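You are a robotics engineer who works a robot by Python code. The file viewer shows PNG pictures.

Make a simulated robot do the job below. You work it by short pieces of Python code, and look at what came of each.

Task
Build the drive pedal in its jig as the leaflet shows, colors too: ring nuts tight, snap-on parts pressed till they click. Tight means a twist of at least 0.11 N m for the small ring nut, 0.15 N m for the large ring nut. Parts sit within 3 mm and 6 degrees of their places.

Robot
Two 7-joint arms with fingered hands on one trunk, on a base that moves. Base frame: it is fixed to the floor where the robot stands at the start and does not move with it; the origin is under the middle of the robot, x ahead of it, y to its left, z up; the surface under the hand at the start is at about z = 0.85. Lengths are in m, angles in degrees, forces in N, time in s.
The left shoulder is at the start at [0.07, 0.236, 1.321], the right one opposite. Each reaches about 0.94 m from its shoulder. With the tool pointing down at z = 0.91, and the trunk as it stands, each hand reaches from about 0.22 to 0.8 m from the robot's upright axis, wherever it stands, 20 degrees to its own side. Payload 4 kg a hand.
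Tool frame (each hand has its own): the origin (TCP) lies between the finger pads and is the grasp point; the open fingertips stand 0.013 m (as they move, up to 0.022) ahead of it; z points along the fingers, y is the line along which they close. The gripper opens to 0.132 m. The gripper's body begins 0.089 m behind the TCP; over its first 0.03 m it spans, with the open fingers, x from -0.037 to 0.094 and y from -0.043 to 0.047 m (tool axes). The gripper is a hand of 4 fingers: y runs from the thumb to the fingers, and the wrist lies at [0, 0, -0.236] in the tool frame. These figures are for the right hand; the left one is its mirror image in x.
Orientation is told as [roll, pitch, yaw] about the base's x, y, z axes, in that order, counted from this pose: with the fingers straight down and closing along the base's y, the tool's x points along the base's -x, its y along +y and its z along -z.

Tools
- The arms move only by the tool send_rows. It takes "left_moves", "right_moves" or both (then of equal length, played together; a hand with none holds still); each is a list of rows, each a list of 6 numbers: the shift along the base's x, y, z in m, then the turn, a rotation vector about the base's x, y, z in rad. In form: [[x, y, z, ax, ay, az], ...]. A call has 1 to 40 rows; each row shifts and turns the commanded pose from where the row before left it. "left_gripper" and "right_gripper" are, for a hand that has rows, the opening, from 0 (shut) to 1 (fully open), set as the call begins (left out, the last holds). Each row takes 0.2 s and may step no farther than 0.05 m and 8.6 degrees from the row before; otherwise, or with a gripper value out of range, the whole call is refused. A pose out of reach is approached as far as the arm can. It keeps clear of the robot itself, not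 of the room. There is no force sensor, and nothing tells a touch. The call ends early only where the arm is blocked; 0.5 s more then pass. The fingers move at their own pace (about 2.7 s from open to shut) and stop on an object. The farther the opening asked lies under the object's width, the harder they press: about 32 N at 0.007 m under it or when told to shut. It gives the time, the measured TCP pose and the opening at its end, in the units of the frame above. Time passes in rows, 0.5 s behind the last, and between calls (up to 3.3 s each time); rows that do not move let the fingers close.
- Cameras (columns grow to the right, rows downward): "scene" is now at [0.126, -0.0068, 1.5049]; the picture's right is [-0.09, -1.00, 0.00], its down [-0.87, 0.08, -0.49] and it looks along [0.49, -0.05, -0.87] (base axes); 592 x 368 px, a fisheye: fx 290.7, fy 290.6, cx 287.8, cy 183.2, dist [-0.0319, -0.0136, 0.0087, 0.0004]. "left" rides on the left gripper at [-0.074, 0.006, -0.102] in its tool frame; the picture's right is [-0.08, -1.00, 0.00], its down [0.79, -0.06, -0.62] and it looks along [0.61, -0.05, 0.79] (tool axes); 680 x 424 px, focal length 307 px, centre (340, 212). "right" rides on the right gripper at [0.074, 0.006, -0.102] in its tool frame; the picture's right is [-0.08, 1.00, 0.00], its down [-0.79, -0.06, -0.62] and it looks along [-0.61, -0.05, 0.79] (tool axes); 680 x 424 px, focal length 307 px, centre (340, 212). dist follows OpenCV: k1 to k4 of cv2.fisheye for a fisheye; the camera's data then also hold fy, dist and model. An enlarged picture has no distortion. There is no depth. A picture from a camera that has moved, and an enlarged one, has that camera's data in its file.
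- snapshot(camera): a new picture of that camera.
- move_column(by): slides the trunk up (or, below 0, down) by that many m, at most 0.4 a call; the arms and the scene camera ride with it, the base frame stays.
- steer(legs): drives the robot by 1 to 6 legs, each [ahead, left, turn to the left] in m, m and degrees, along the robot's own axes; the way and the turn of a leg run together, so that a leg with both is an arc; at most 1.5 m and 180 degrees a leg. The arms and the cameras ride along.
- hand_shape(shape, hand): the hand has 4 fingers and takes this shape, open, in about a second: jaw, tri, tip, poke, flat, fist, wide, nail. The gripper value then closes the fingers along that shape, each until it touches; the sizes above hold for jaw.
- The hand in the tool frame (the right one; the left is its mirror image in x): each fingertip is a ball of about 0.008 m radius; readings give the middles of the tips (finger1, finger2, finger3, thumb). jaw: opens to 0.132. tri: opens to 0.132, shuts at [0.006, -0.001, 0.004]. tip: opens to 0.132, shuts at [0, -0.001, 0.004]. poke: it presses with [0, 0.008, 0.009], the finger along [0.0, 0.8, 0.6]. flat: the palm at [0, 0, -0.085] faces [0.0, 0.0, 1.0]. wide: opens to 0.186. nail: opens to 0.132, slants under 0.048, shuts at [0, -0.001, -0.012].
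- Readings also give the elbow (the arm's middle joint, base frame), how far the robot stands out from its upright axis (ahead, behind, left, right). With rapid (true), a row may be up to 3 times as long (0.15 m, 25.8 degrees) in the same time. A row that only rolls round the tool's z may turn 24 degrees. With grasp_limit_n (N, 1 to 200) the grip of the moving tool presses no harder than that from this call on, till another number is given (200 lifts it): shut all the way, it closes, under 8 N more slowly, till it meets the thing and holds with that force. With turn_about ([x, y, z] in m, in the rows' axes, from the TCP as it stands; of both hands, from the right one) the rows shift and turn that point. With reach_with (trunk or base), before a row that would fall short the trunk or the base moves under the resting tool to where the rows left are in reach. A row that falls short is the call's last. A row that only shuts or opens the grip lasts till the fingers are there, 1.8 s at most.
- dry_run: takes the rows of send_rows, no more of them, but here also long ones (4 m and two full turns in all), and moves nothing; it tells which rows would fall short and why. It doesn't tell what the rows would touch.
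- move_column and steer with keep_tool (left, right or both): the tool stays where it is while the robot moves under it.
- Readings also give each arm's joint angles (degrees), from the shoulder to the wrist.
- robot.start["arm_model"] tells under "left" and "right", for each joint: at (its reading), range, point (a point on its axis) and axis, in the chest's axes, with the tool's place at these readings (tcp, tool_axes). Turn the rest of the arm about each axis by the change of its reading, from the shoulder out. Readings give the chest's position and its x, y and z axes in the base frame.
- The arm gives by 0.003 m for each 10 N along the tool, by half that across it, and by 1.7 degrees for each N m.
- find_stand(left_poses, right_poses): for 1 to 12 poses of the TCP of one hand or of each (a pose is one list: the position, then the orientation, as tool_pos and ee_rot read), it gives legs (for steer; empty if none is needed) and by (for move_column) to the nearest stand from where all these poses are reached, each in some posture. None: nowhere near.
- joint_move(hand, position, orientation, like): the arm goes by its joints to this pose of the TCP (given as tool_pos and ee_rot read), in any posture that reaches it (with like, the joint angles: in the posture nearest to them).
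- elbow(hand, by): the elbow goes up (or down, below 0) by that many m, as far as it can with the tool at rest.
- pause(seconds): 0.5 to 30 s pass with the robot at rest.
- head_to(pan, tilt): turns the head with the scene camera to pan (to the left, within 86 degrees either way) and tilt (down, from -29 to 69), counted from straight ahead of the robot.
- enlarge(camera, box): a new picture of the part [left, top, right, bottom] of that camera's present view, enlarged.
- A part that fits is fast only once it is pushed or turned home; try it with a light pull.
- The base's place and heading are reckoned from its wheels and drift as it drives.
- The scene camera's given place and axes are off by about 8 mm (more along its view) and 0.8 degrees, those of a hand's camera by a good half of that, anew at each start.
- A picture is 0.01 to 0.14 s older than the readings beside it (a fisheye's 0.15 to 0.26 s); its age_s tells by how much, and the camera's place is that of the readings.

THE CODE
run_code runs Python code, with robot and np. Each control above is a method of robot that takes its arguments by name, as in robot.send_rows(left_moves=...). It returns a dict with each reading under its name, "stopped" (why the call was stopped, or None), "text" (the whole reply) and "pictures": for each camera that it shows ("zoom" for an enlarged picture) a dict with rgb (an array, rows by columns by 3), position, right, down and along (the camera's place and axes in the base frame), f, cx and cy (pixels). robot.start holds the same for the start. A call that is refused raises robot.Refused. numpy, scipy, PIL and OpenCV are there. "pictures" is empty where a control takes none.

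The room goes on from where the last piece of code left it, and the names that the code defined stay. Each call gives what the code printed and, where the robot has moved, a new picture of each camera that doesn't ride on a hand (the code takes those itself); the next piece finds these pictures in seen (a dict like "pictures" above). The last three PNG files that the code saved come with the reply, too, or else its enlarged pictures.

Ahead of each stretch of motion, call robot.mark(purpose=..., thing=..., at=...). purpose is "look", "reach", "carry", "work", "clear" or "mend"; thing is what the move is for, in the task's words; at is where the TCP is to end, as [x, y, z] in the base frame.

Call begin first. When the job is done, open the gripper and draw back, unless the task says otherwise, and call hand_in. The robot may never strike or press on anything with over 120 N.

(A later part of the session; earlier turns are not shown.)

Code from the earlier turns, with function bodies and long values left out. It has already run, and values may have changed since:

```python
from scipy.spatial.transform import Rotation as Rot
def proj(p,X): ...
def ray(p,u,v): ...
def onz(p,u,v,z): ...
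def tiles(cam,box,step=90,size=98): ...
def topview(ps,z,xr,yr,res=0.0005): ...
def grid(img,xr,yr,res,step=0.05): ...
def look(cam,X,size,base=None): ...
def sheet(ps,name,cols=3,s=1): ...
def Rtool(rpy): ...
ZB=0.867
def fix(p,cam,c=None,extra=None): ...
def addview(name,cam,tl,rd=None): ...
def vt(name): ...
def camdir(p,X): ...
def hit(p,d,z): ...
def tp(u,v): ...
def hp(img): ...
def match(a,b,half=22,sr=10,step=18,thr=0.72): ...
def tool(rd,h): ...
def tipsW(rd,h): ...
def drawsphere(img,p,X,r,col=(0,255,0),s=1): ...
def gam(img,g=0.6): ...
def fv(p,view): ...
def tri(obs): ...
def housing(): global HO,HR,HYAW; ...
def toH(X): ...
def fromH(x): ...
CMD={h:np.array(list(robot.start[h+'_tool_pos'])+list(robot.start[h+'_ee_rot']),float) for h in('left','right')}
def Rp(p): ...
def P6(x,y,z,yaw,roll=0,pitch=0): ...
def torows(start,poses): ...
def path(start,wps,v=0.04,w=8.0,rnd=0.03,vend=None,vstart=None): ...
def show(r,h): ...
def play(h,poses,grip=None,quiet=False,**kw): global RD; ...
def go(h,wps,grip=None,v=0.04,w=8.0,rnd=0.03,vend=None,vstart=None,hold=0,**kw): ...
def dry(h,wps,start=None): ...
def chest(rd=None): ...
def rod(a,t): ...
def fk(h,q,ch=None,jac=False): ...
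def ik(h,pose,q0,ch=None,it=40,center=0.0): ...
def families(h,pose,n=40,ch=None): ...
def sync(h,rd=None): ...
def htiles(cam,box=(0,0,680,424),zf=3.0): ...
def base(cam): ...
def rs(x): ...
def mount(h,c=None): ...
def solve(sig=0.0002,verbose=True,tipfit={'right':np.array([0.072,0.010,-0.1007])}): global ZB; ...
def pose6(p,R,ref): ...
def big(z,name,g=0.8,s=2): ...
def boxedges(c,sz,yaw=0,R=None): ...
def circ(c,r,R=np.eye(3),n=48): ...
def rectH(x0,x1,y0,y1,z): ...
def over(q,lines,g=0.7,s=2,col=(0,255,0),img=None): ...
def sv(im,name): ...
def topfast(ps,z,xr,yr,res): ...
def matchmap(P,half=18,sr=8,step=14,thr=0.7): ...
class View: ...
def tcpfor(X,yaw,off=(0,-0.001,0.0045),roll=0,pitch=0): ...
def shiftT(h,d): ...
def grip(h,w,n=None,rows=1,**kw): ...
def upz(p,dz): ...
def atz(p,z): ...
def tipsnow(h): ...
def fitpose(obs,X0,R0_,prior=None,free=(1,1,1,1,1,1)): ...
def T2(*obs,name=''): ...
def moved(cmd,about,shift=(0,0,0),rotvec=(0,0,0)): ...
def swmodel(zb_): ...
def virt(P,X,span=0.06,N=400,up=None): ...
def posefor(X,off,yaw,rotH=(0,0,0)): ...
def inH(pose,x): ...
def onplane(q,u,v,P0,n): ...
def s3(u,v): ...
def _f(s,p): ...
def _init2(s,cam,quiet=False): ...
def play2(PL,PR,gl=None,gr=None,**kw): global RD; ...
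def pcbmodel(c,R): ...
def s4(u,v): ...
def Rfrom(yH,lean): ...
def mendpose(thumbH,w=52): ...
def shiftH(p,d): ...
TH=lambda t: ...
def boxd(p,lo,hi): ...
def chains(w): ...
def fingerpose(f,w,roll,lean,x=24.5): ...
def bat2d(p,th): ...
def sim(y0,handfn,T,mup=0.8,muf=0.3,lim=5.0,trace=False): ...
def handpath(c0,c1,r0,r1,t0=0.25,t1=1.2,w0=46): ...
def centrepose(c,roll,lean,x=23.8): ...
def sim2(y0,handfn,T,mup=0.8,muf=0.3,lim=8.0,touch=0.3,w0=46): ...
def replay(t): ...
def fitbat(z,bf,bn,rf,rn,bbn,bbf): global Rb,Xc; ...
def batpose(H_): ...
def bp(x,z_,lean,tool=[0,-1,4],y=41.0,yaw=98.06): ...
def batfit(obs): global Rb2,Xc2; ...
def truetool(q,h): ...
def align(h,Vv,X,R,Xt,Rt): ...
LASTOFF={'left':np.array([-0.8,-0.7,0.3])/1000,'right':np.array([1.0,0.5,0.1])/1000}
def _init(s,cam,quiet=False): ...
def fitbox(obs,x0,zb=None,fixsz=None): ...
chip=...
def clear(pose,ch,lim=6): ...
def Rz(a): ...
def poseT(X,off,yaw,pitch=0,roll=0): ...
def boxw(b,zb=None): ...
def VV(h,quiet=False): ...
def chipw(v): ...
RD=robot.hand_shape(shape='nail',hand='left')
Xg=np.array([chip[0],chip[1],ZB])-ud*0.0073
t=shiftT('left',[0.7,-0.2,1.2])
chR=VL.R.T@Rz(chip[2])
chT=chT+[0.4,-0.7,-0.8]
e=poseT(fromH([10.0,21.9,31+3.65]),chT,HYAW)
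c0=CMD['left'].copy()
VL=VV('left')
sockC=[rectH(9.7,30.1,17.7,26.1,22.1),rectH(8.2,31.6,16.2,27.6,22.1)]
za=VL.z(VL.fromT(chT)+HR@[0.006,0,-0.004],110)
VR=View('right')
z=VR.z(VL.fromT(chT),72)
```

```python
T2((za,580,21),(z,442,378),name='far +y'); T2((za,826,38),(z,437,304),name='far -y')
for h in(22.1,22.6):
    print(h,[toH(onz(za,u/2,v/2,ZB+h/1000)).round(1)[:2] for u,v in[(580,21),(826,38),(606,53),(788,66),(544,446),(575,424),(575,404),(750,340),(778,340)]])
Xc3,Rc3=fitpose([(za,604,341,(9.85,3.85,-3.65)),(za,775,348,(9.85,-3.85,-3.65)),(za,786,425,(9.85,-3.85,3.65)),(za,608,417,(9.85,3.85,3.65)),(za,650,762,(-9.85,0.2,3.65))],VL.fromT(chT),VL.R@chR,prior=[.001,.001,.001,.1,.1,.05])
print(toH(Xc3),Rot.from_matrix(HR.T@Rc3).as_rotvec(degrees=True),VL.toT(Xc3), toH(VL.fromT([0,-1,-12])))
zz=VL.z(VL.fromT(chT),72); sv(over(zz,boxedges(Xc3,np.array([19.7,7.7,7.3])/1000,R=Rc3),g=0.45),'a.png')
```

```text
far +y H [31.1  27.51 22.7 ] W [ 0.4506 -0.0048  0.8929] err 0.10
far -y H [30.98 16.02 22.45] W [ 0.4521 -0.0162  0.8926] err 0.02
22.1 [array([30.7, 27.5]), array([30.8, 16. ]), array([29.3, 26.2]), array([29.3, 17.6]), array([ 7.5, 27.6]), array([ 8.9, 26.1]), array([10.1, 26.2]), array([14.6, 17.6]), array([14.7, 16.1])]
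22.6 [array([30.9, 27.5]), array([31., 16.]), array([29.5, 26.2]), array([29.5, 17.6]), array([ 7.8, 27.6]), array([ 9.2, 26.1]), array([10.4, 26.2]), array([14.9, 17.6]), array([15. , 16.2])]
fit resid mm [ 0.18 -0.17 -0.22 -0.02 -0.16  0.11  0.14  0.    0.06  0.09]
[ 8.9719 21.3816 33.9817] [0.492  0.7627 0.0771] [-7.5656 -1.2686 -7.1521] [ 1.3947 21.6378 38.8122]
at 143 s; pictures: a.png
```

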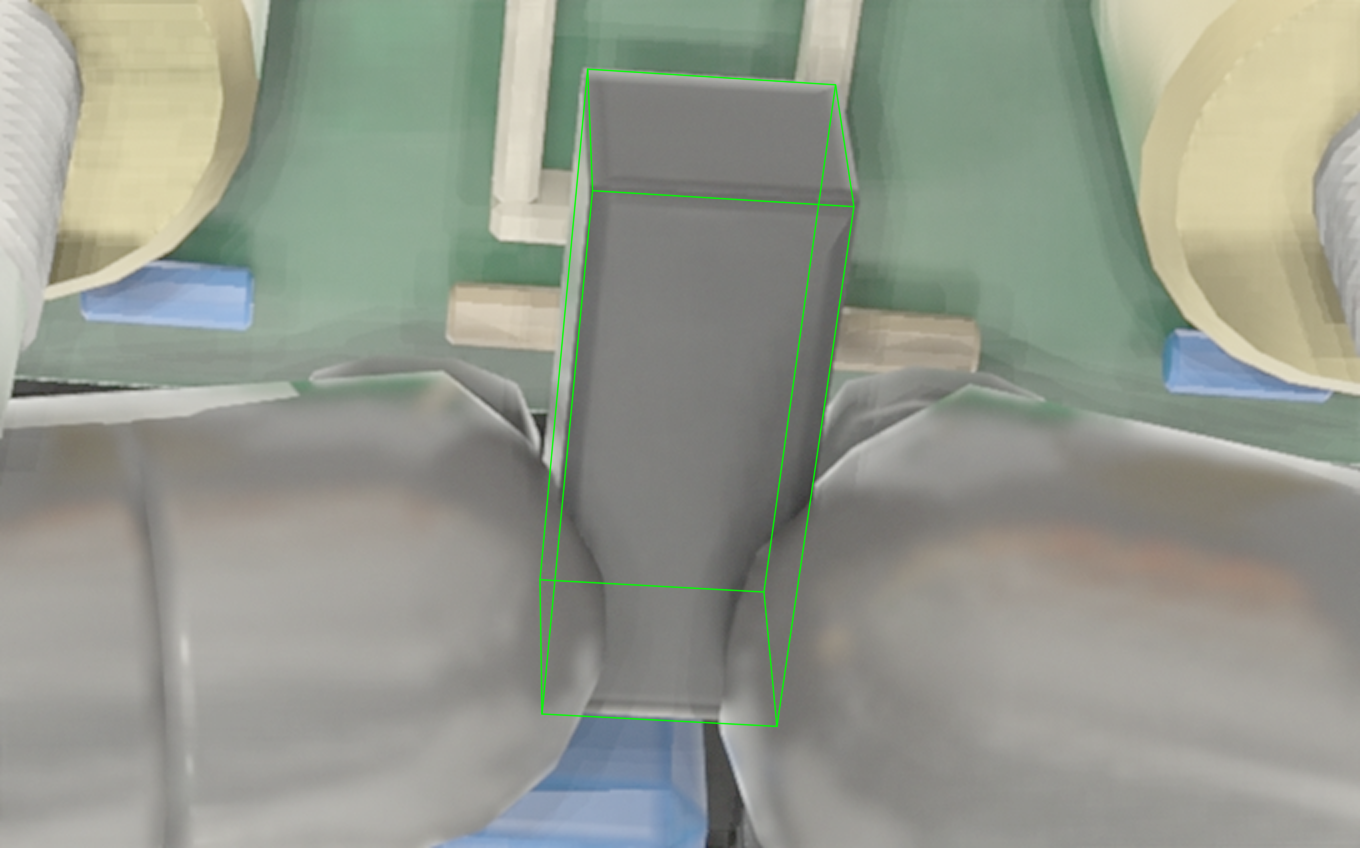

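```python
chT=VL.toT(Xc3); chR=VL.R.T@Rc3
Rt=HR@Rot.from_euler('y',11,degrees=True).as_matrix()
e=align('left',VL,Xc3,Rc3,fromH([10.0,21.85,27.5]),Rt)
robot.mark(purpose='carry',thing='black chip',at=[float(x) for x in e[:3]])
c0=CMD['left'].copy()
play('left',[upz((c0+e)/2,0.001),upz(e,0.002),e])
VL=VV('left'); print(toH(VL.fromT(chT)),[toH(VL.fromT(chT)+VL.R@chR@np.array(p)/1000).round(1) for p in[(9.85,3.9,-3.65),(9.85,-3.9,-3.65)]])
sockC=[rectH(9.2,29.5,17.6,26.15,22.6)]
za=VL.z(fromH([14,21.9,26]),90); sv(over(za,sockC,col=(255,0,255),img=over(za,chipw(VL),g=0.5)),'a.png')
```

```text
left t=144.5 [ 0.4204 -0.0121  0.8958] [-0.9 10.5  7.8] off mm [-3.7 -0.2  3.4] deg [-0.4  0.3 -0.2] w 0.0036 stop None
view left n=35 med 0.12 | true-cmd mm [-3.43 -1.62  2.63] deg [-0.38  0.16 -0.18]
[ 8.9479 21.8247 30.5673] [array([17.9, 25.7, 25. ]), array([17.9, 17.9, 25.1])]
at 144 s; pictures: scene, a.png
```

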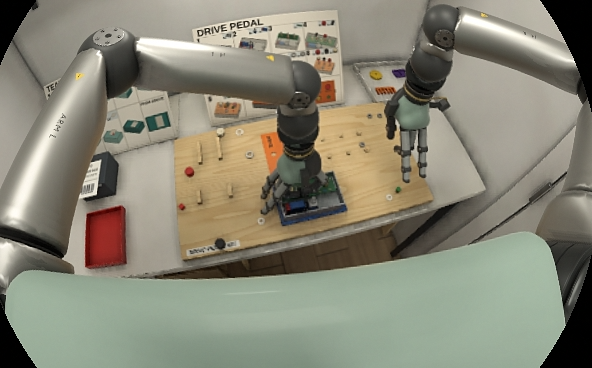

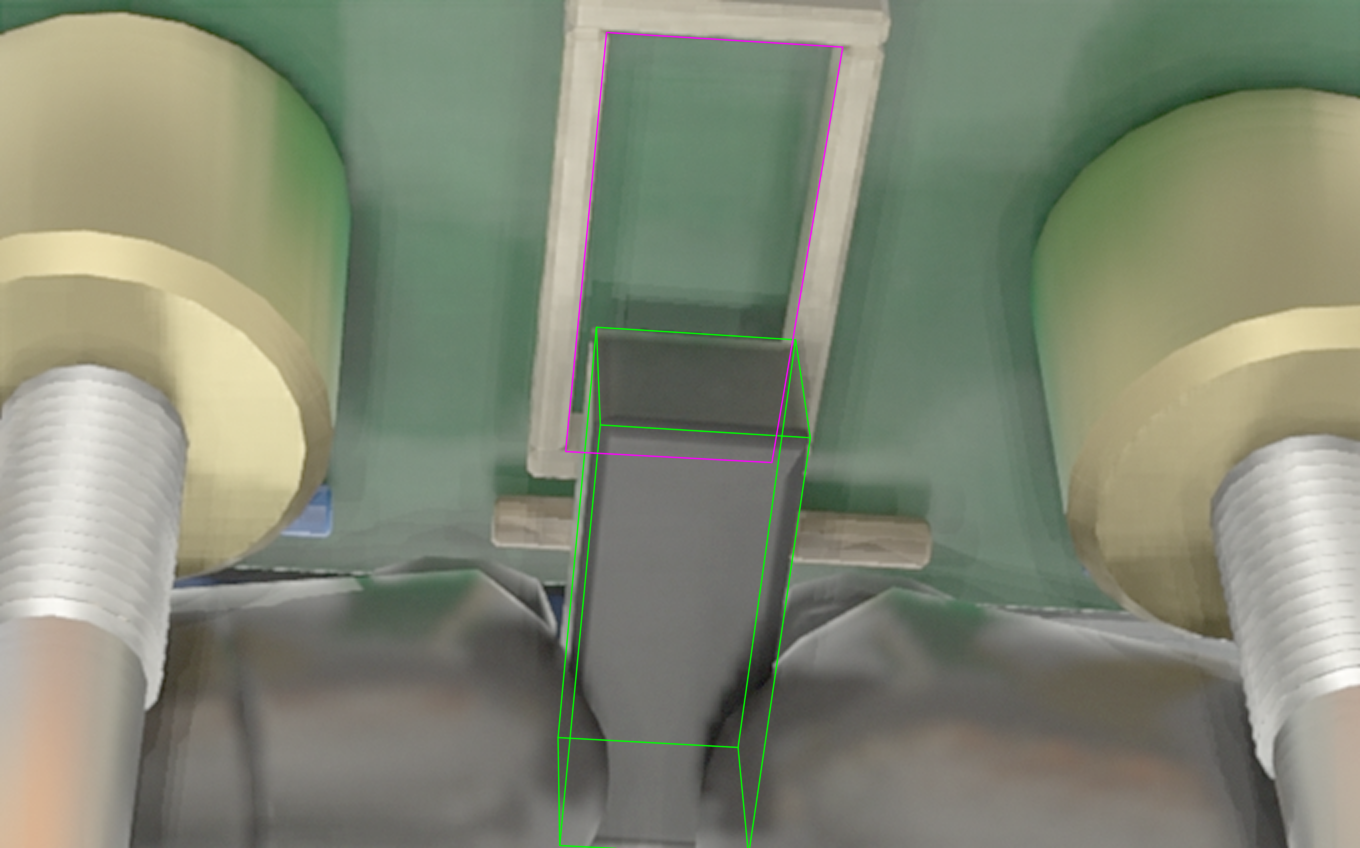

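```python
offL=np.array([-2.4,-1.5,-0.4])/1000
def cmdfor(Xt,Rt,pT,RT,off,ref):
    """commanded pose that puts a thing held at (pT mm,RT) in the tool at (Xt,Rt)"""
    R=Rt@RT.T; return pose6(np.array(Xt)-R@np.array(pT)/1000-off,R,ref)
chT=chT+[0.3,0,0]
Rt=HR@Rot.from_euler('y',6,degrees=True).as_matrix()
e=cmdfor(fromH([11.2,21.75,31.4]),Rt,chT,chR,offL,CMD['left'])
robot.mark(purpose='carry',thing='black chip',at=[float(x) for x in e[:3]])
c0=CMD['left'].copy()
play('left',[upz((c0+e)/2,0.002),e])
LASTOFF['left']=offL.copy()
VL=VV('left'); print(toH(VL.fromT(chT)),[toH(VL.fromT(chT)+VL.R@chR@np.array(p)/1000).round(1) for p in[(9.85,3.9,-3.65),(9.85,-3.9,-3.65)]])
za=VL.z(fromH([14,21.9,28]),90); sv(over(za,sockC,col=(255,0,255),img=over(za,chipw(VL),g=0.5)),'a.png')
```

```text
left t=145.4 [ 0.424  -0.0117  0.896 ] [-0.9  4.9  8.1] off mm [-2.2  0.   0.5] deg [-0.3 -0.2 -0. ] w 0.0036 stop None
view left n=44 med 0.07 | true-cmd mm [-3.04 -1.11  0.16] deg [-0.39 -0.12  0.02]
[10.6054 22.2802 31.9896] [array([20. , 26.2, 27.3]), array([20. , 18.4, 27.4])]
at 145 s; pictures: scene, a.png
```

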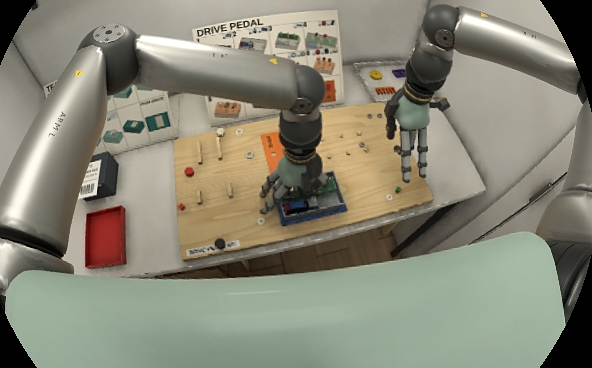

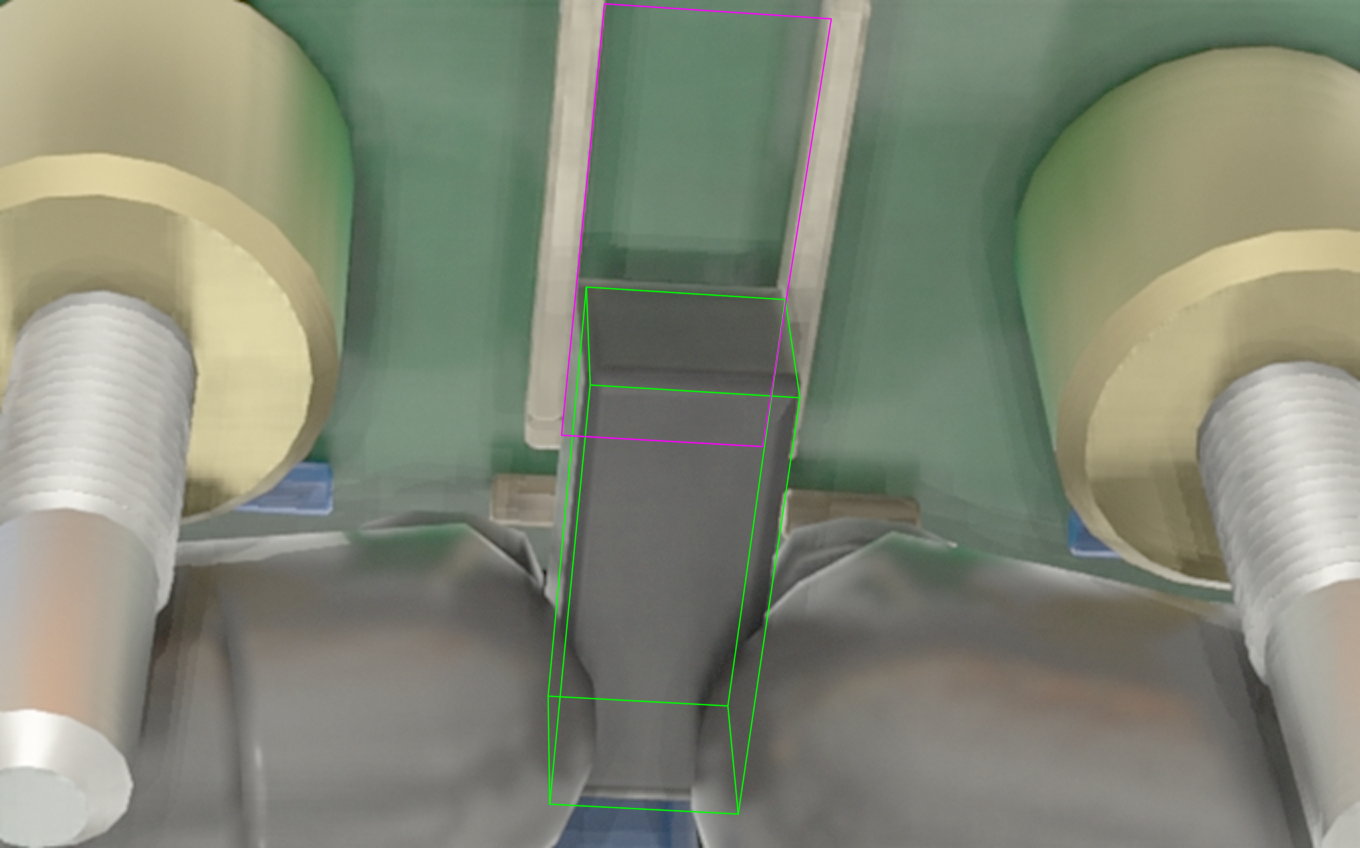

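```python
e=shiftH(CMD['left'],[0.0,-0.65,0.3])
robot.mark(purpose='carry',thing='black chip',at=[float(x) for x in e[:3]])
play('left',[e])
VL=VV('left'); print(toH(VL.fromT(chT)),[toH(VL.fromT(chT)+VL.R@chR@np.array(p)/1000).round(1) for p in[(9.85,3.9,-3.65),(9.85,-3.9,-3.65)]])
za=VL.z(fromH([14,21.9,28]),90); sv(over(za,sockC,col=(255,0,255),img=over(za,chipw(VL),g=0.5)),'a.png')
yy=toH(VL.fromT(chT))[1]+0.17
if abs(yy-21.8)<0.22:
    grip('left',0.011,200)
    VL=VV('left'); za=VL.z(fromH([14,21.9,26]),90); sv(over(za,sockC,col=(255,0,255),g=0.5),'b.png')
```

```text
left t=146.2 [ 0.4243 -0.0118  0.8964] [-0.5  4.9  8.2] off mm [-2.   0.6  0.6] deg [ 0.1 -0.2  0.1] w 0.0039 stop None
view left n=50 med 0.05 | true-cmd mm [-2.95 -0.59  0.17] deg [-0.1  -0.11 -0.05]
[10.7715 22.0805 32.2838] [array([20.2, 26. , 27.6]), array([20.2, 18.2, 27.6])]
at 146 s; pictures: scene, a.png
```

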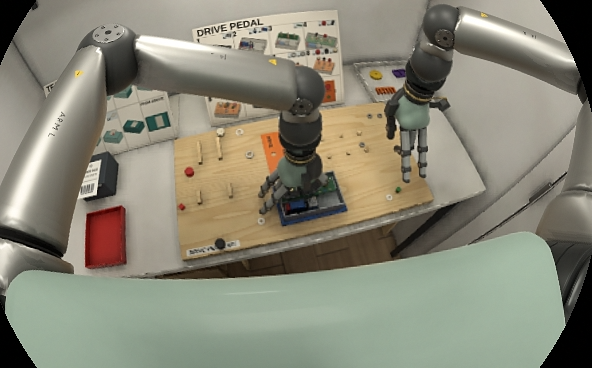

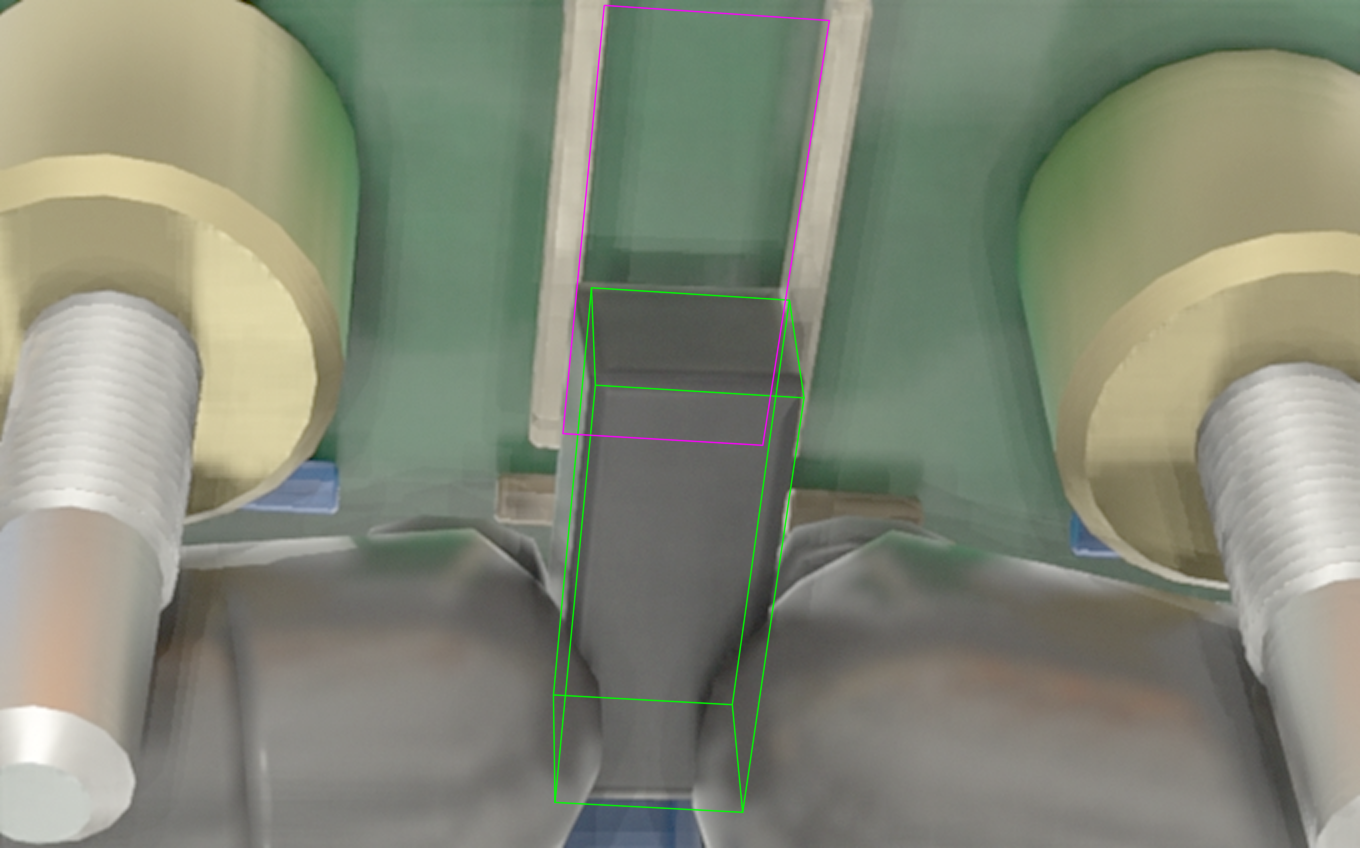

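```python
e=shiftH(CMD['left'],[0.0,-0.55,0.0])
robot.mark(purpose='carry',thing='black chip',at=[float(x) for x in e[:3]])
play('left',[e])
VL=VV('left'); print(toH(VL.fromT(chT)))
za=VL.z(fromH([14,21.9,28]),90); sv(over(za,sockC,col=(255,0,255),img=over(za,chipw(VL),g=0.5)),'a.png')
yy=toH(VL.fromT(chT))[1]+0.25
if abs(yy-21.8)<0.25:
    grip('left',0.011,200)
    VL=VV('left'); za=VL.z(fromH([14,21.9,26]),90); sv(over(za,sockC,col=(255,0,255),g=0.5),'b.png')
```

```text
left t=146.7 [ 0.4243 -0.0121  0.8963] [-0.4  4.8  8. ] off mm [-2.1  0.8  0.5] deg [ 0.2 -0.3 -0.1] w 0.0036 stop None
view left n=51 med 0.06 | true-cmd mm [-2.94 -0.1   0.09] deg [ 0.06 -0.21  0.02]
[10.8371 22.0025 32.2188]
at 147 s; pictures: scene, a.png
```

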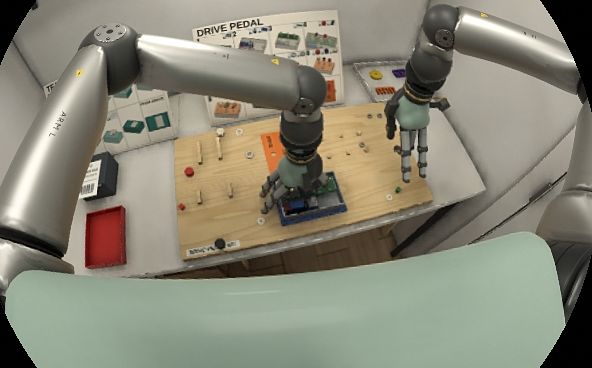

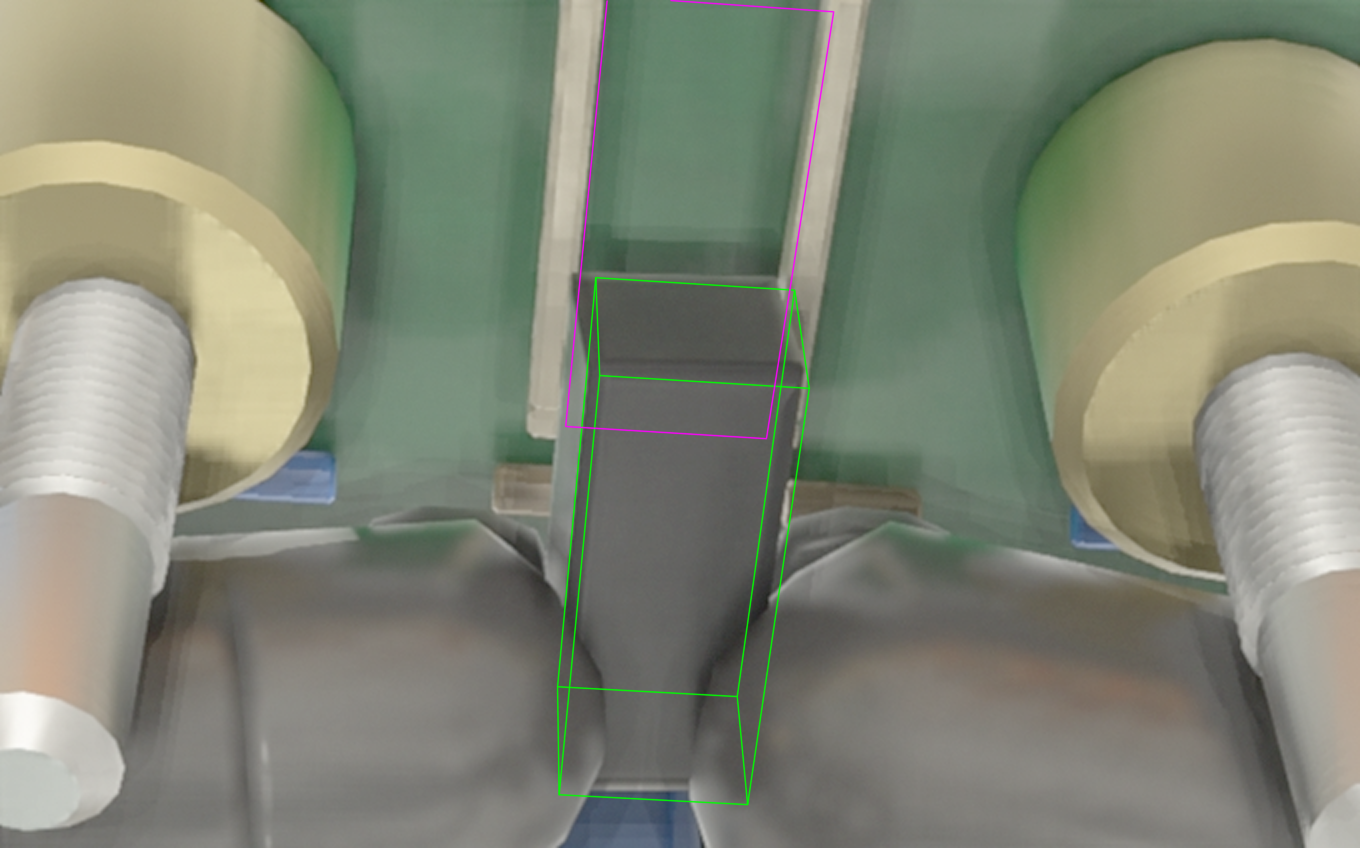

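```python
e=shiftH(CMD['left'],[-0.8,0.85,1.3])
robot.mark(purpose='carry',thing='black chip',at=[float(x) for x in e[:3]])
play('left',[e])
LASTOFF['left']=offL.copy()
VL=VV('left'); print(toH(VL.fromT(chT)))
za=VL.z(fromH([14,21.9,28]),90); sv(over(za,sockC,col=(255,0,255),img=over(za,chipw(VL),g=0.5)),'a.png')
zz=VL.z(fromH([14,21.9,29]),72); big(zz,'b.png',0.5)
```

```text
left t=147.3 [ 0.4235 -0.0117  0.8965] [-0.5  5.   8.1] off mm [-1.9  0.5 -0.6] deg [ 0.1 -0.1 -0. ] w 0.0035 stop None
view left n=40 med 0.07 | true-cmd mm [-1.55 -1.04 -0.04] deg [ 0.1  -0.1   0.06]
[11.2946 21.7326 33.3694]
at 147 s; pictures: scene, a.png, b.png
```

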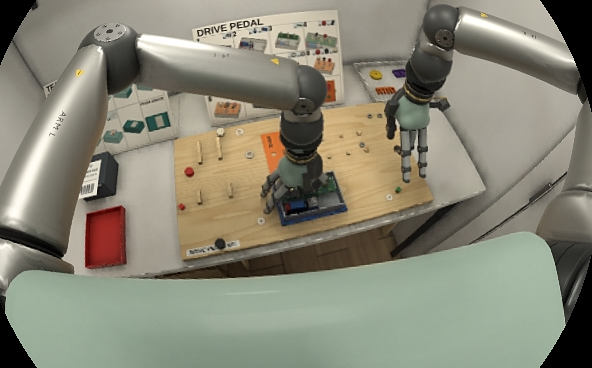

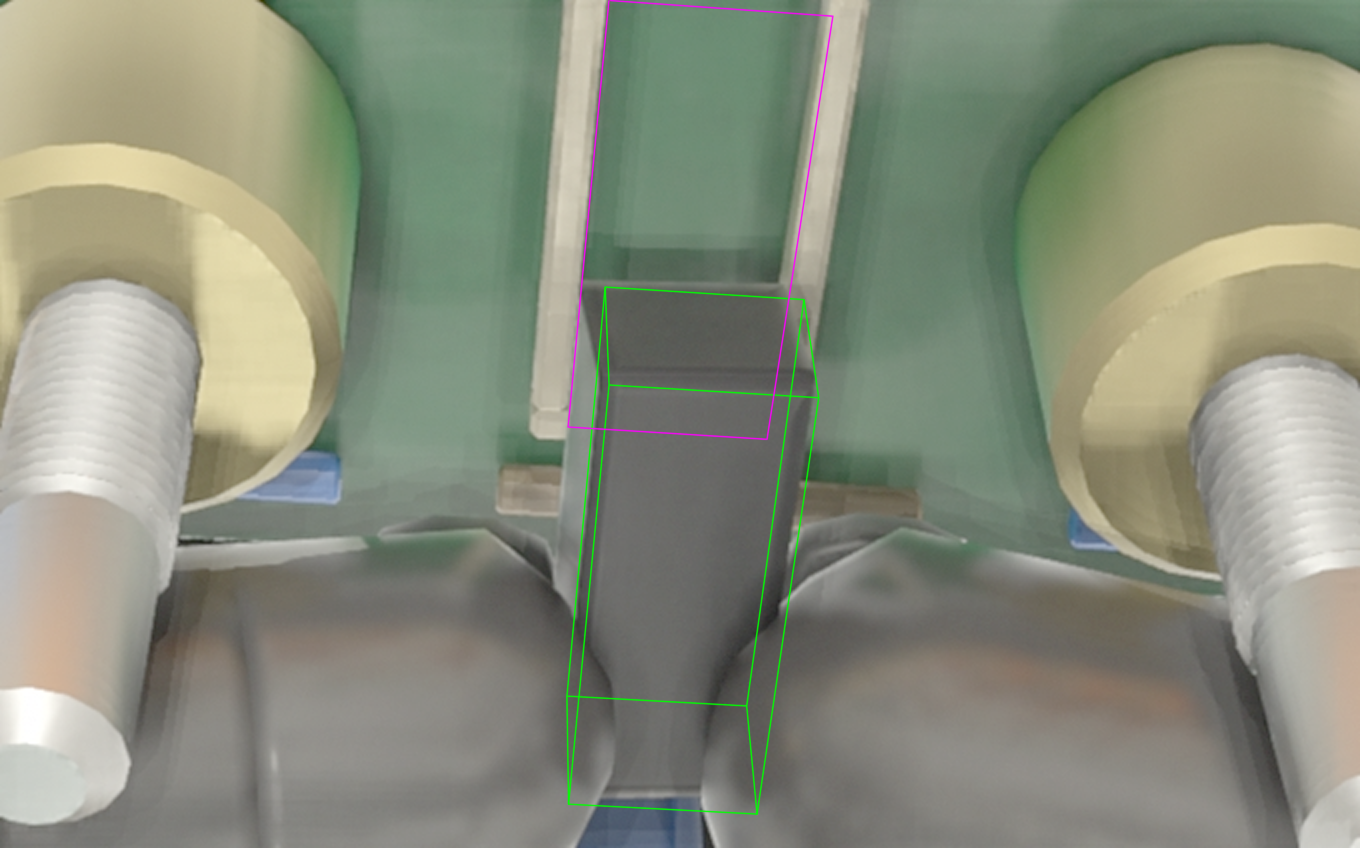

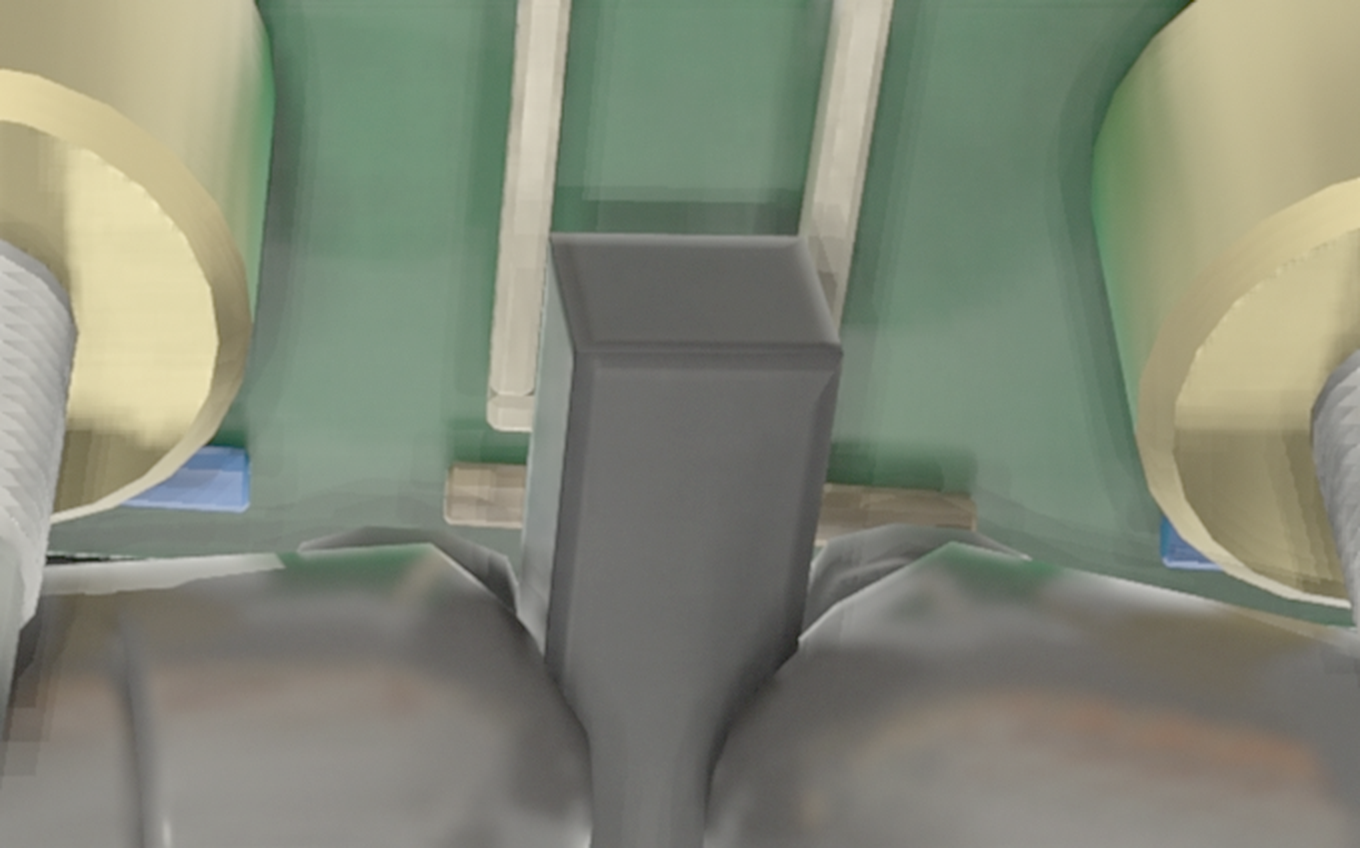

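```python
L2,W2,H2=9.9,4.0,3.65
Xc3,Rc3=fitpose([(zz,551,233,(L2,W2,-H2)),(zz,801,235,(L2,-W2,-H2)),(zz,844,350,(L2,-W2,H2)),(zz,574,346,(L2,W2,H2)),(za,656,798,(-L2,0,H2))],VL.fromT(chT),VL.R@chR,prior=[.001,.001,.001,.2,.1,.03])
print(toH(Xc3),Rot.from_matrix(HR.T@Rc3).as_rotvec(degrees=True),VL.toT(Xc3))
print([toH(Xc3+Rc3@np.array(p)/1000).round(2) for p in[(L2,W2,-H2),(L2,-W2,-H2),(-L2,W2,-H2),(-L2,-W2,-H2)]])
print([toH(onz(zz,u/2,v/2,ZB+0.0226)).round(2)[:2] for u,v in[(568,10),(555,190),(833,10),(811,200),(518,10),(893,10)]])
sv(over(zz,boxedges(Xc3,np.array([2*L2,2*W2,2*H2])/1000,R=Rc3),g=0.45),'a.png')
```

```text
fit resid mm [-0.08 -0.11  0.06  0.   -0.03  0.04  0.02  0.02  0.04  0.06]
[11.2206 22.2722 32.6028] [ 5.3476  7.2317 -0.4053] [-7.26   -0.7226 -6.3864]
[array([20.64, 26.58, 28.12]), array([20.53, 18.62, 27.38]), array([ 0.99, 26.61, 30.62]), array([ 0.89, 18.64, 29.88])]
[array([25.06, 26.31]), array([18.39, 26.18]), array([25.71, 18.08]), array([18.65, 17.86]), array([24.94, 27.86]), array([25.85, 16.22])]
at 147 s; pictures: a.png
```

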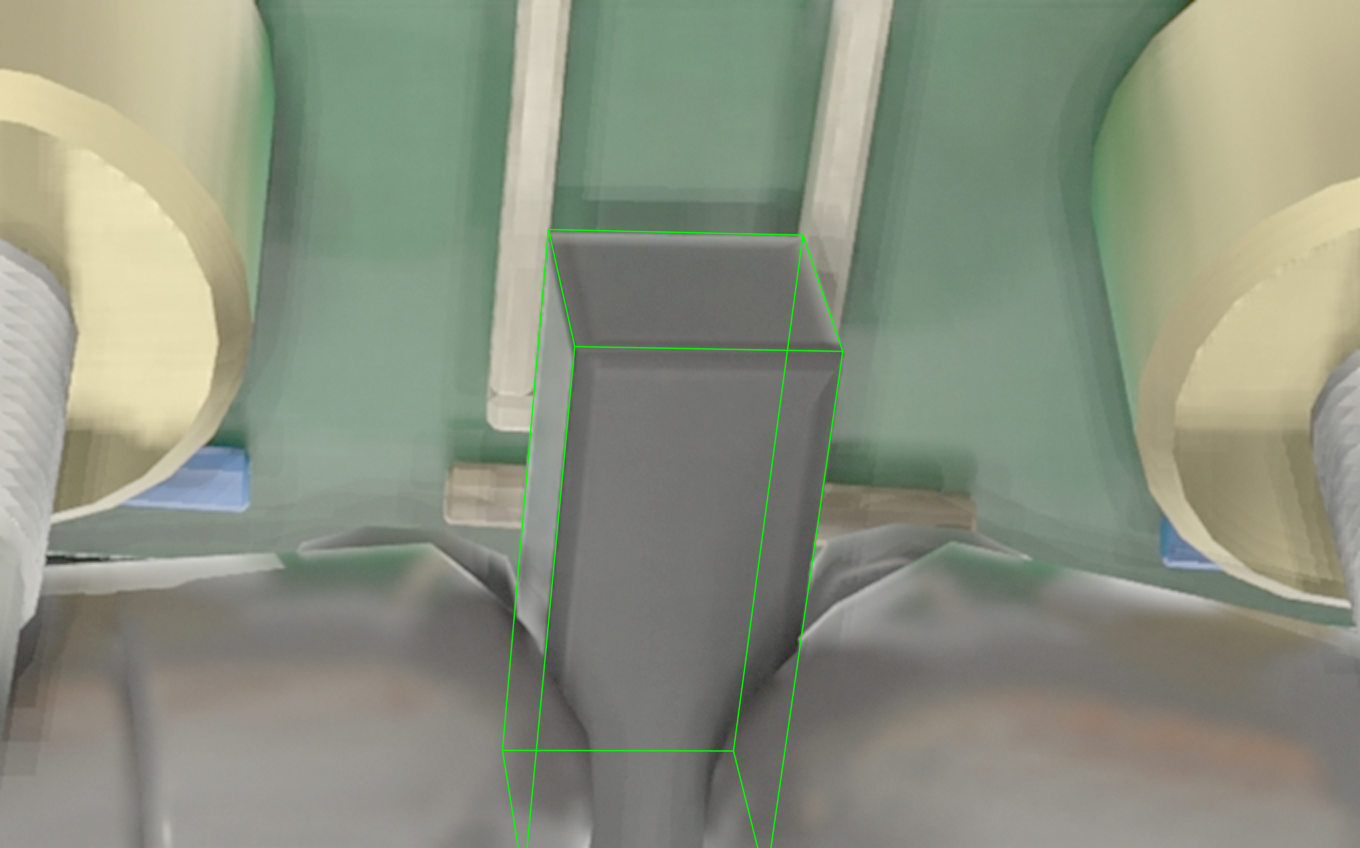

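```python
chT=VL.toT(Xc3); chR=VL.R.T@Rc3
e=align('left',VL,Xc3,Rc3,fromH([11.0,21.95,31.9]),HR@Rot.from_euler('y',7.2,degrees=True).as_matrix())
robot.mark(purpose='carry',thing='black chip',at=[float(x) for x in e[:3]])
c0=CMD['left'].copy(); play('left',[upz((c0+e)/2,0.0005),e])
VL=VV('left'); print(toH(VL.fromT(chT)),Rot.from_matrix(HR.T@VL.R@chR).as_rotvec(degrees=True))
def chipw(v): return boxedges(v.fromT(chT),np.array([2*L2,2*W2,2*H2])/1000,R=v.R@chR)
zz=VL.z(fromH([14,21.9,29]),72); sv(over(zz,sockC,col=(255,0,255),img=over(zz,chipw(VL),g=0.5)),'a.png')
```

```text
left t=148.2 [ 0.4229 -0.0131  0.8969] [-5.6  4.8  8.6] off mm [-2.5  0.   0.6] deg [ 0.3 -0.3  0.2] w 0.0036 stop None
view left n=53 med 0.07 | true-cmd mm [-2.26 -0.78  0.47] deg [ 0.3  -0.24  0.12]
[10.3188 22.2875 32.4318] [0.2015 7.0495 0.0518]
at 148 s; pictures: scene, a.png
```

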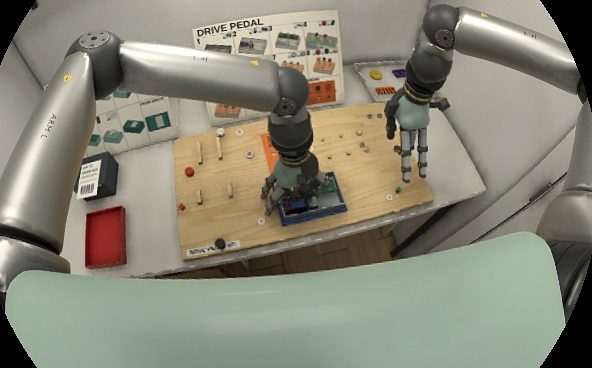

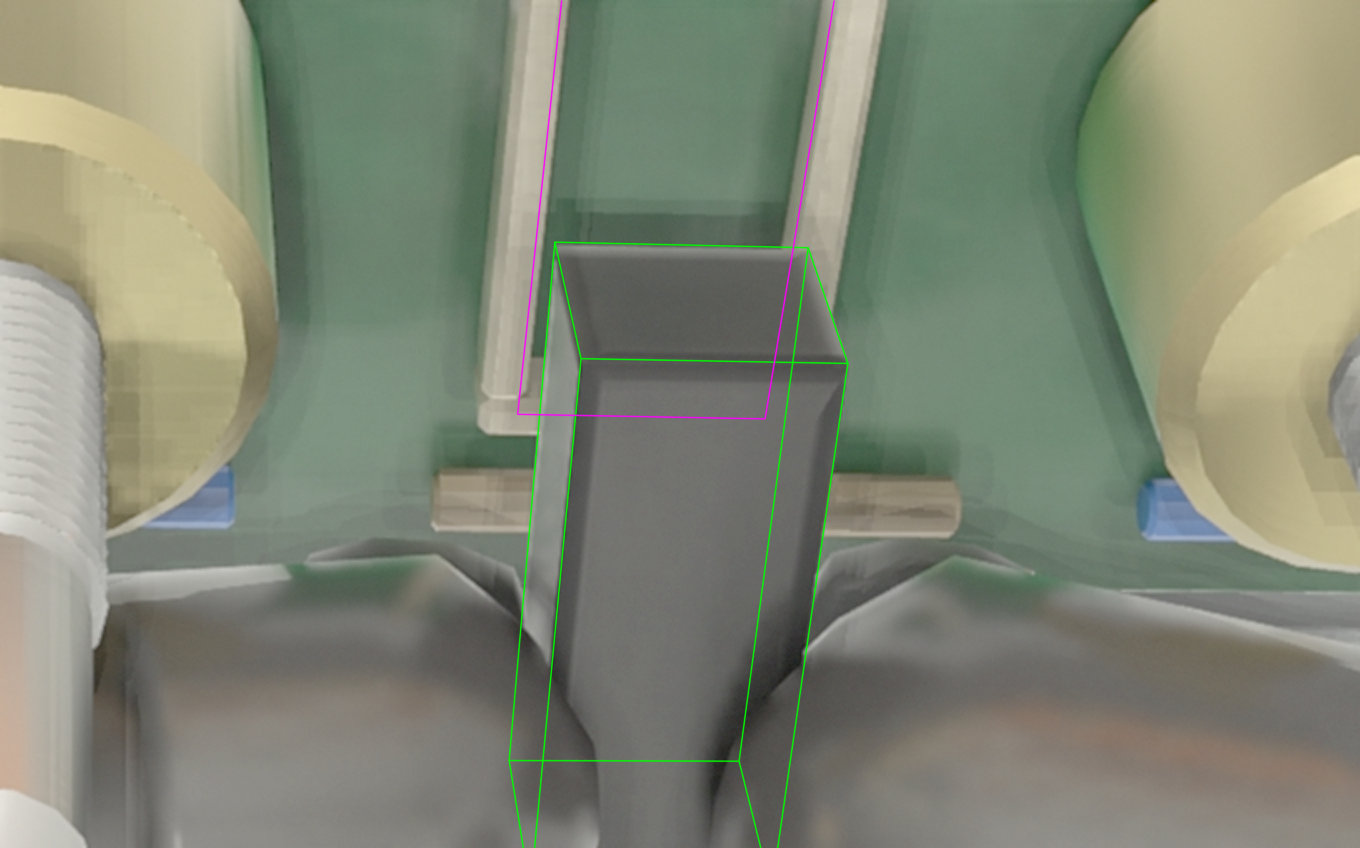

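```python
e=shiftH(CMD['left'],[0.5,-0.5,0.0])
robot.mark(purpose='carry',thing='black chip',at=[float(x) for x in e[:3]])
play('left',[e])
VL=VV('left'); p_=toH(VL.fromT(chT)); print(p_)
zz=VL.z(fromH([14,21.9,29]),72); sv(over(zz,sockC,col=(255,0,255),img=over(zz,chipw(VL),g=0.5)),'a.png')
if abs(p_[1]-21.85)<0.25 and p_[0]>10.3:
    grip('left',0.011,200)
    VL=VV('left'); za=VL.z(fromH([14,21.9,26]),90); sv(over(za,sockC,col=(255,0,255),g=0.5),'b.png')
```

```text
left t=148.8 [ 0.4232 -0.0135  0.8967] [-5.6  4.8  8.6] off mm [-2.7  0.1  0.4] deg [ 0.3 -0.3  0.2] w 0.0036 stop None
view left n=60 med 0.07 | true-cmd mm [-2.46 -0.87 -0.15] deg [ 0.3  -0.15  0.16]
[10.6213 21.734  31.7953]
left t=150.1 [ 0.4234 -0.0136  0.8968] [-5.6  4.8  8.6] off mm [-2.5 -0.   0.5] deg [ 0.3 -0.3  0.2] w 0.0112 stop None
  tips [0.0, 0.0136, -0.0122] [0.0001, -0.0162, -0.0121]
view left n=47 med 0.07 | true-cmd mm [-2.27 -0.86  0.06] deg [ 0.31 -0.13  0.18]
at 150 s; pictures: scene, a.png, b.png
```

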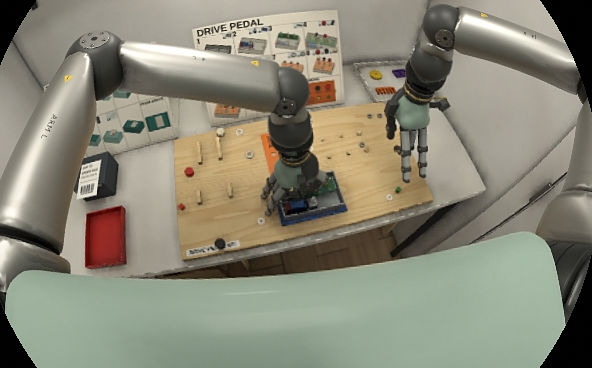

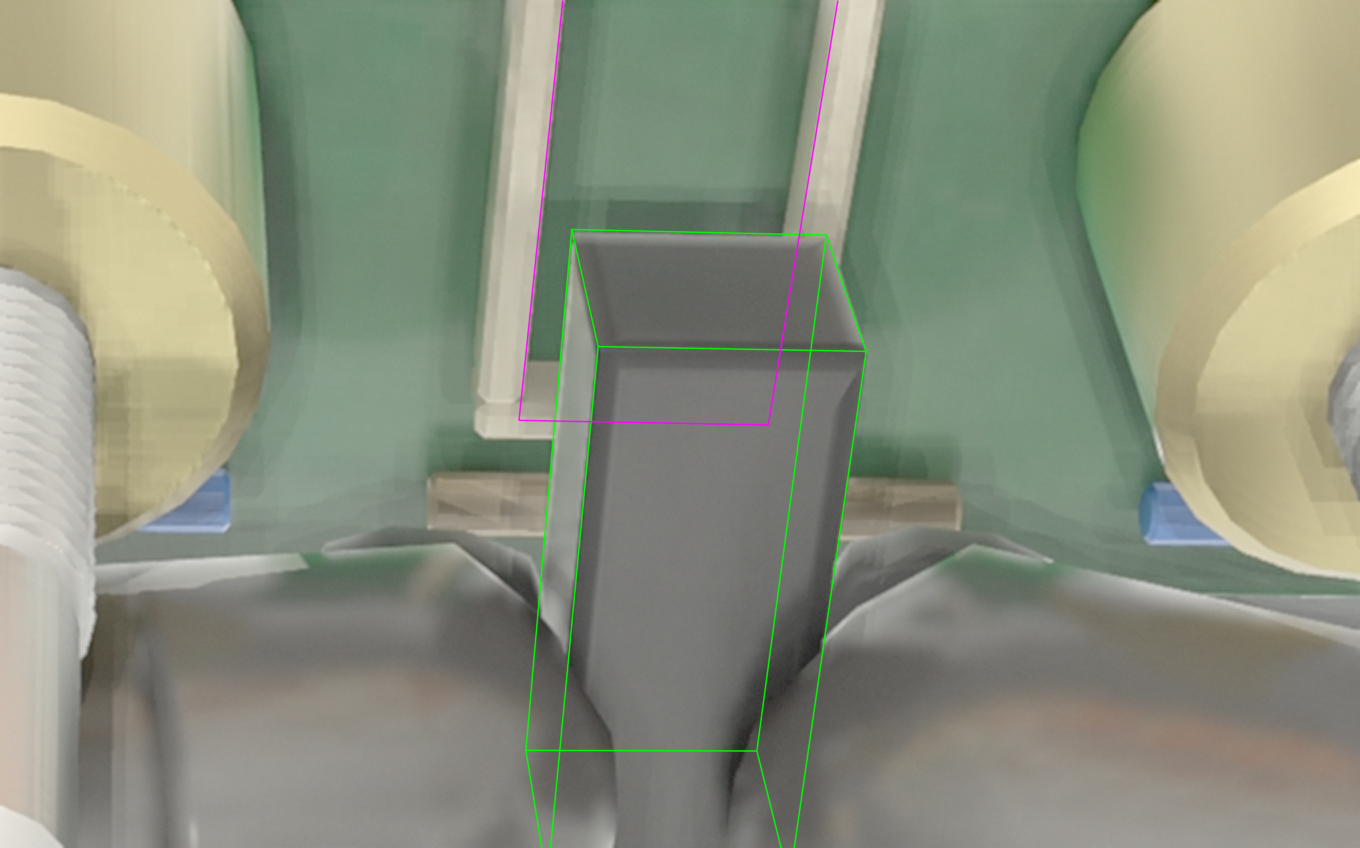

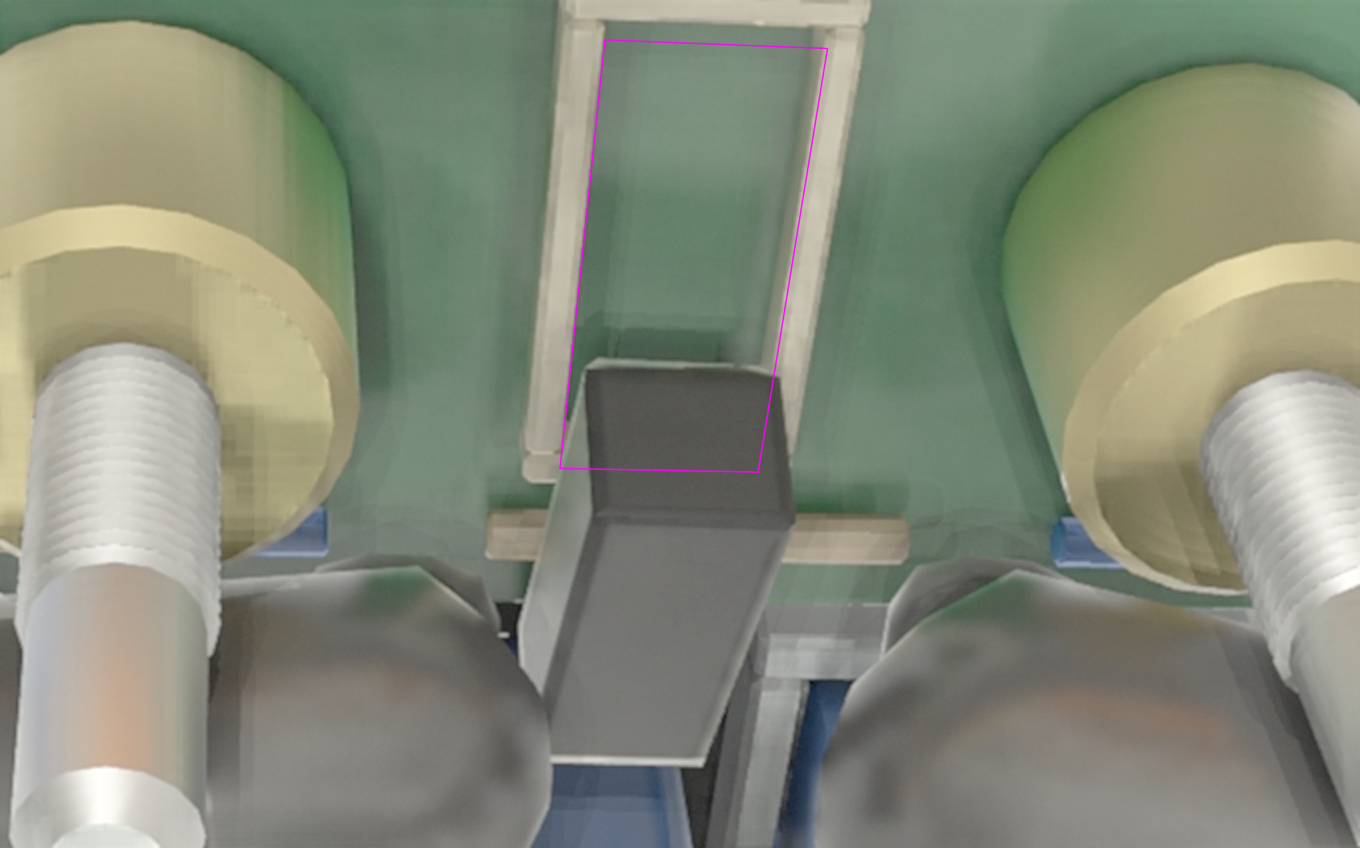

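```python
zz=VL.z(fromH([9,21.9,26]),72); big(zz,'a.png',0.5)
VR=View('right'); zr=VR.z(fromH([14,21.9,26]),72); big(zr,'b.png',0.5)
Xc4,Rc4=fitpose([(za,586,364,(L2,W2,-H2)),(za,780,372,(L2,-W2,-H2)),(za,796,523,(L2,-W2,H2)),(za,592,518,(L2,W2,H2)),(za,705,768,(-L2,-W2,H2))],fromH([10,21.9,26.5]),HR,prior=[.01,.01,.01,1,1,1])
print(toH(Xc4),Rot.from_matrix(HR.T@Rc4).as_rotvec(degrees=True))
print([toH(Xc4+Rc4@np.array(p)/1000).round(2) for p in[(L2,W2,-H2),(L2,-W2,-H2),(-L2,W2,-H2),(-L2,-W2,-H2)]])
sv(over(zz,boxedges(Xc4,np.array([2*L2,2*W2,2*H2])/1000,R=Rc4),g=0.45),'a.png')
```

```text
view right n=799 med 0.11 | true-cmd mm [ 0.58  0.74 -0.04] deg [ 0.1  -0.29  0.09]
fit resid mm [-0.08 -0.02  0.01  0.03 -0.    0.05  0.06 -0.05  0.02 -0.01]
[ 6.3173 22.4399 26.3143] [  0.0054 -17.6455  -1.8445]
[array([16.98, 26.11, 25.86]), array([16.73, 18.11, 25.82]), array([-1.88, 26.73, 19.86]), array([-2.13, 18.74, 19.82])]
at 150 s; pictures: b.png, a.png
```

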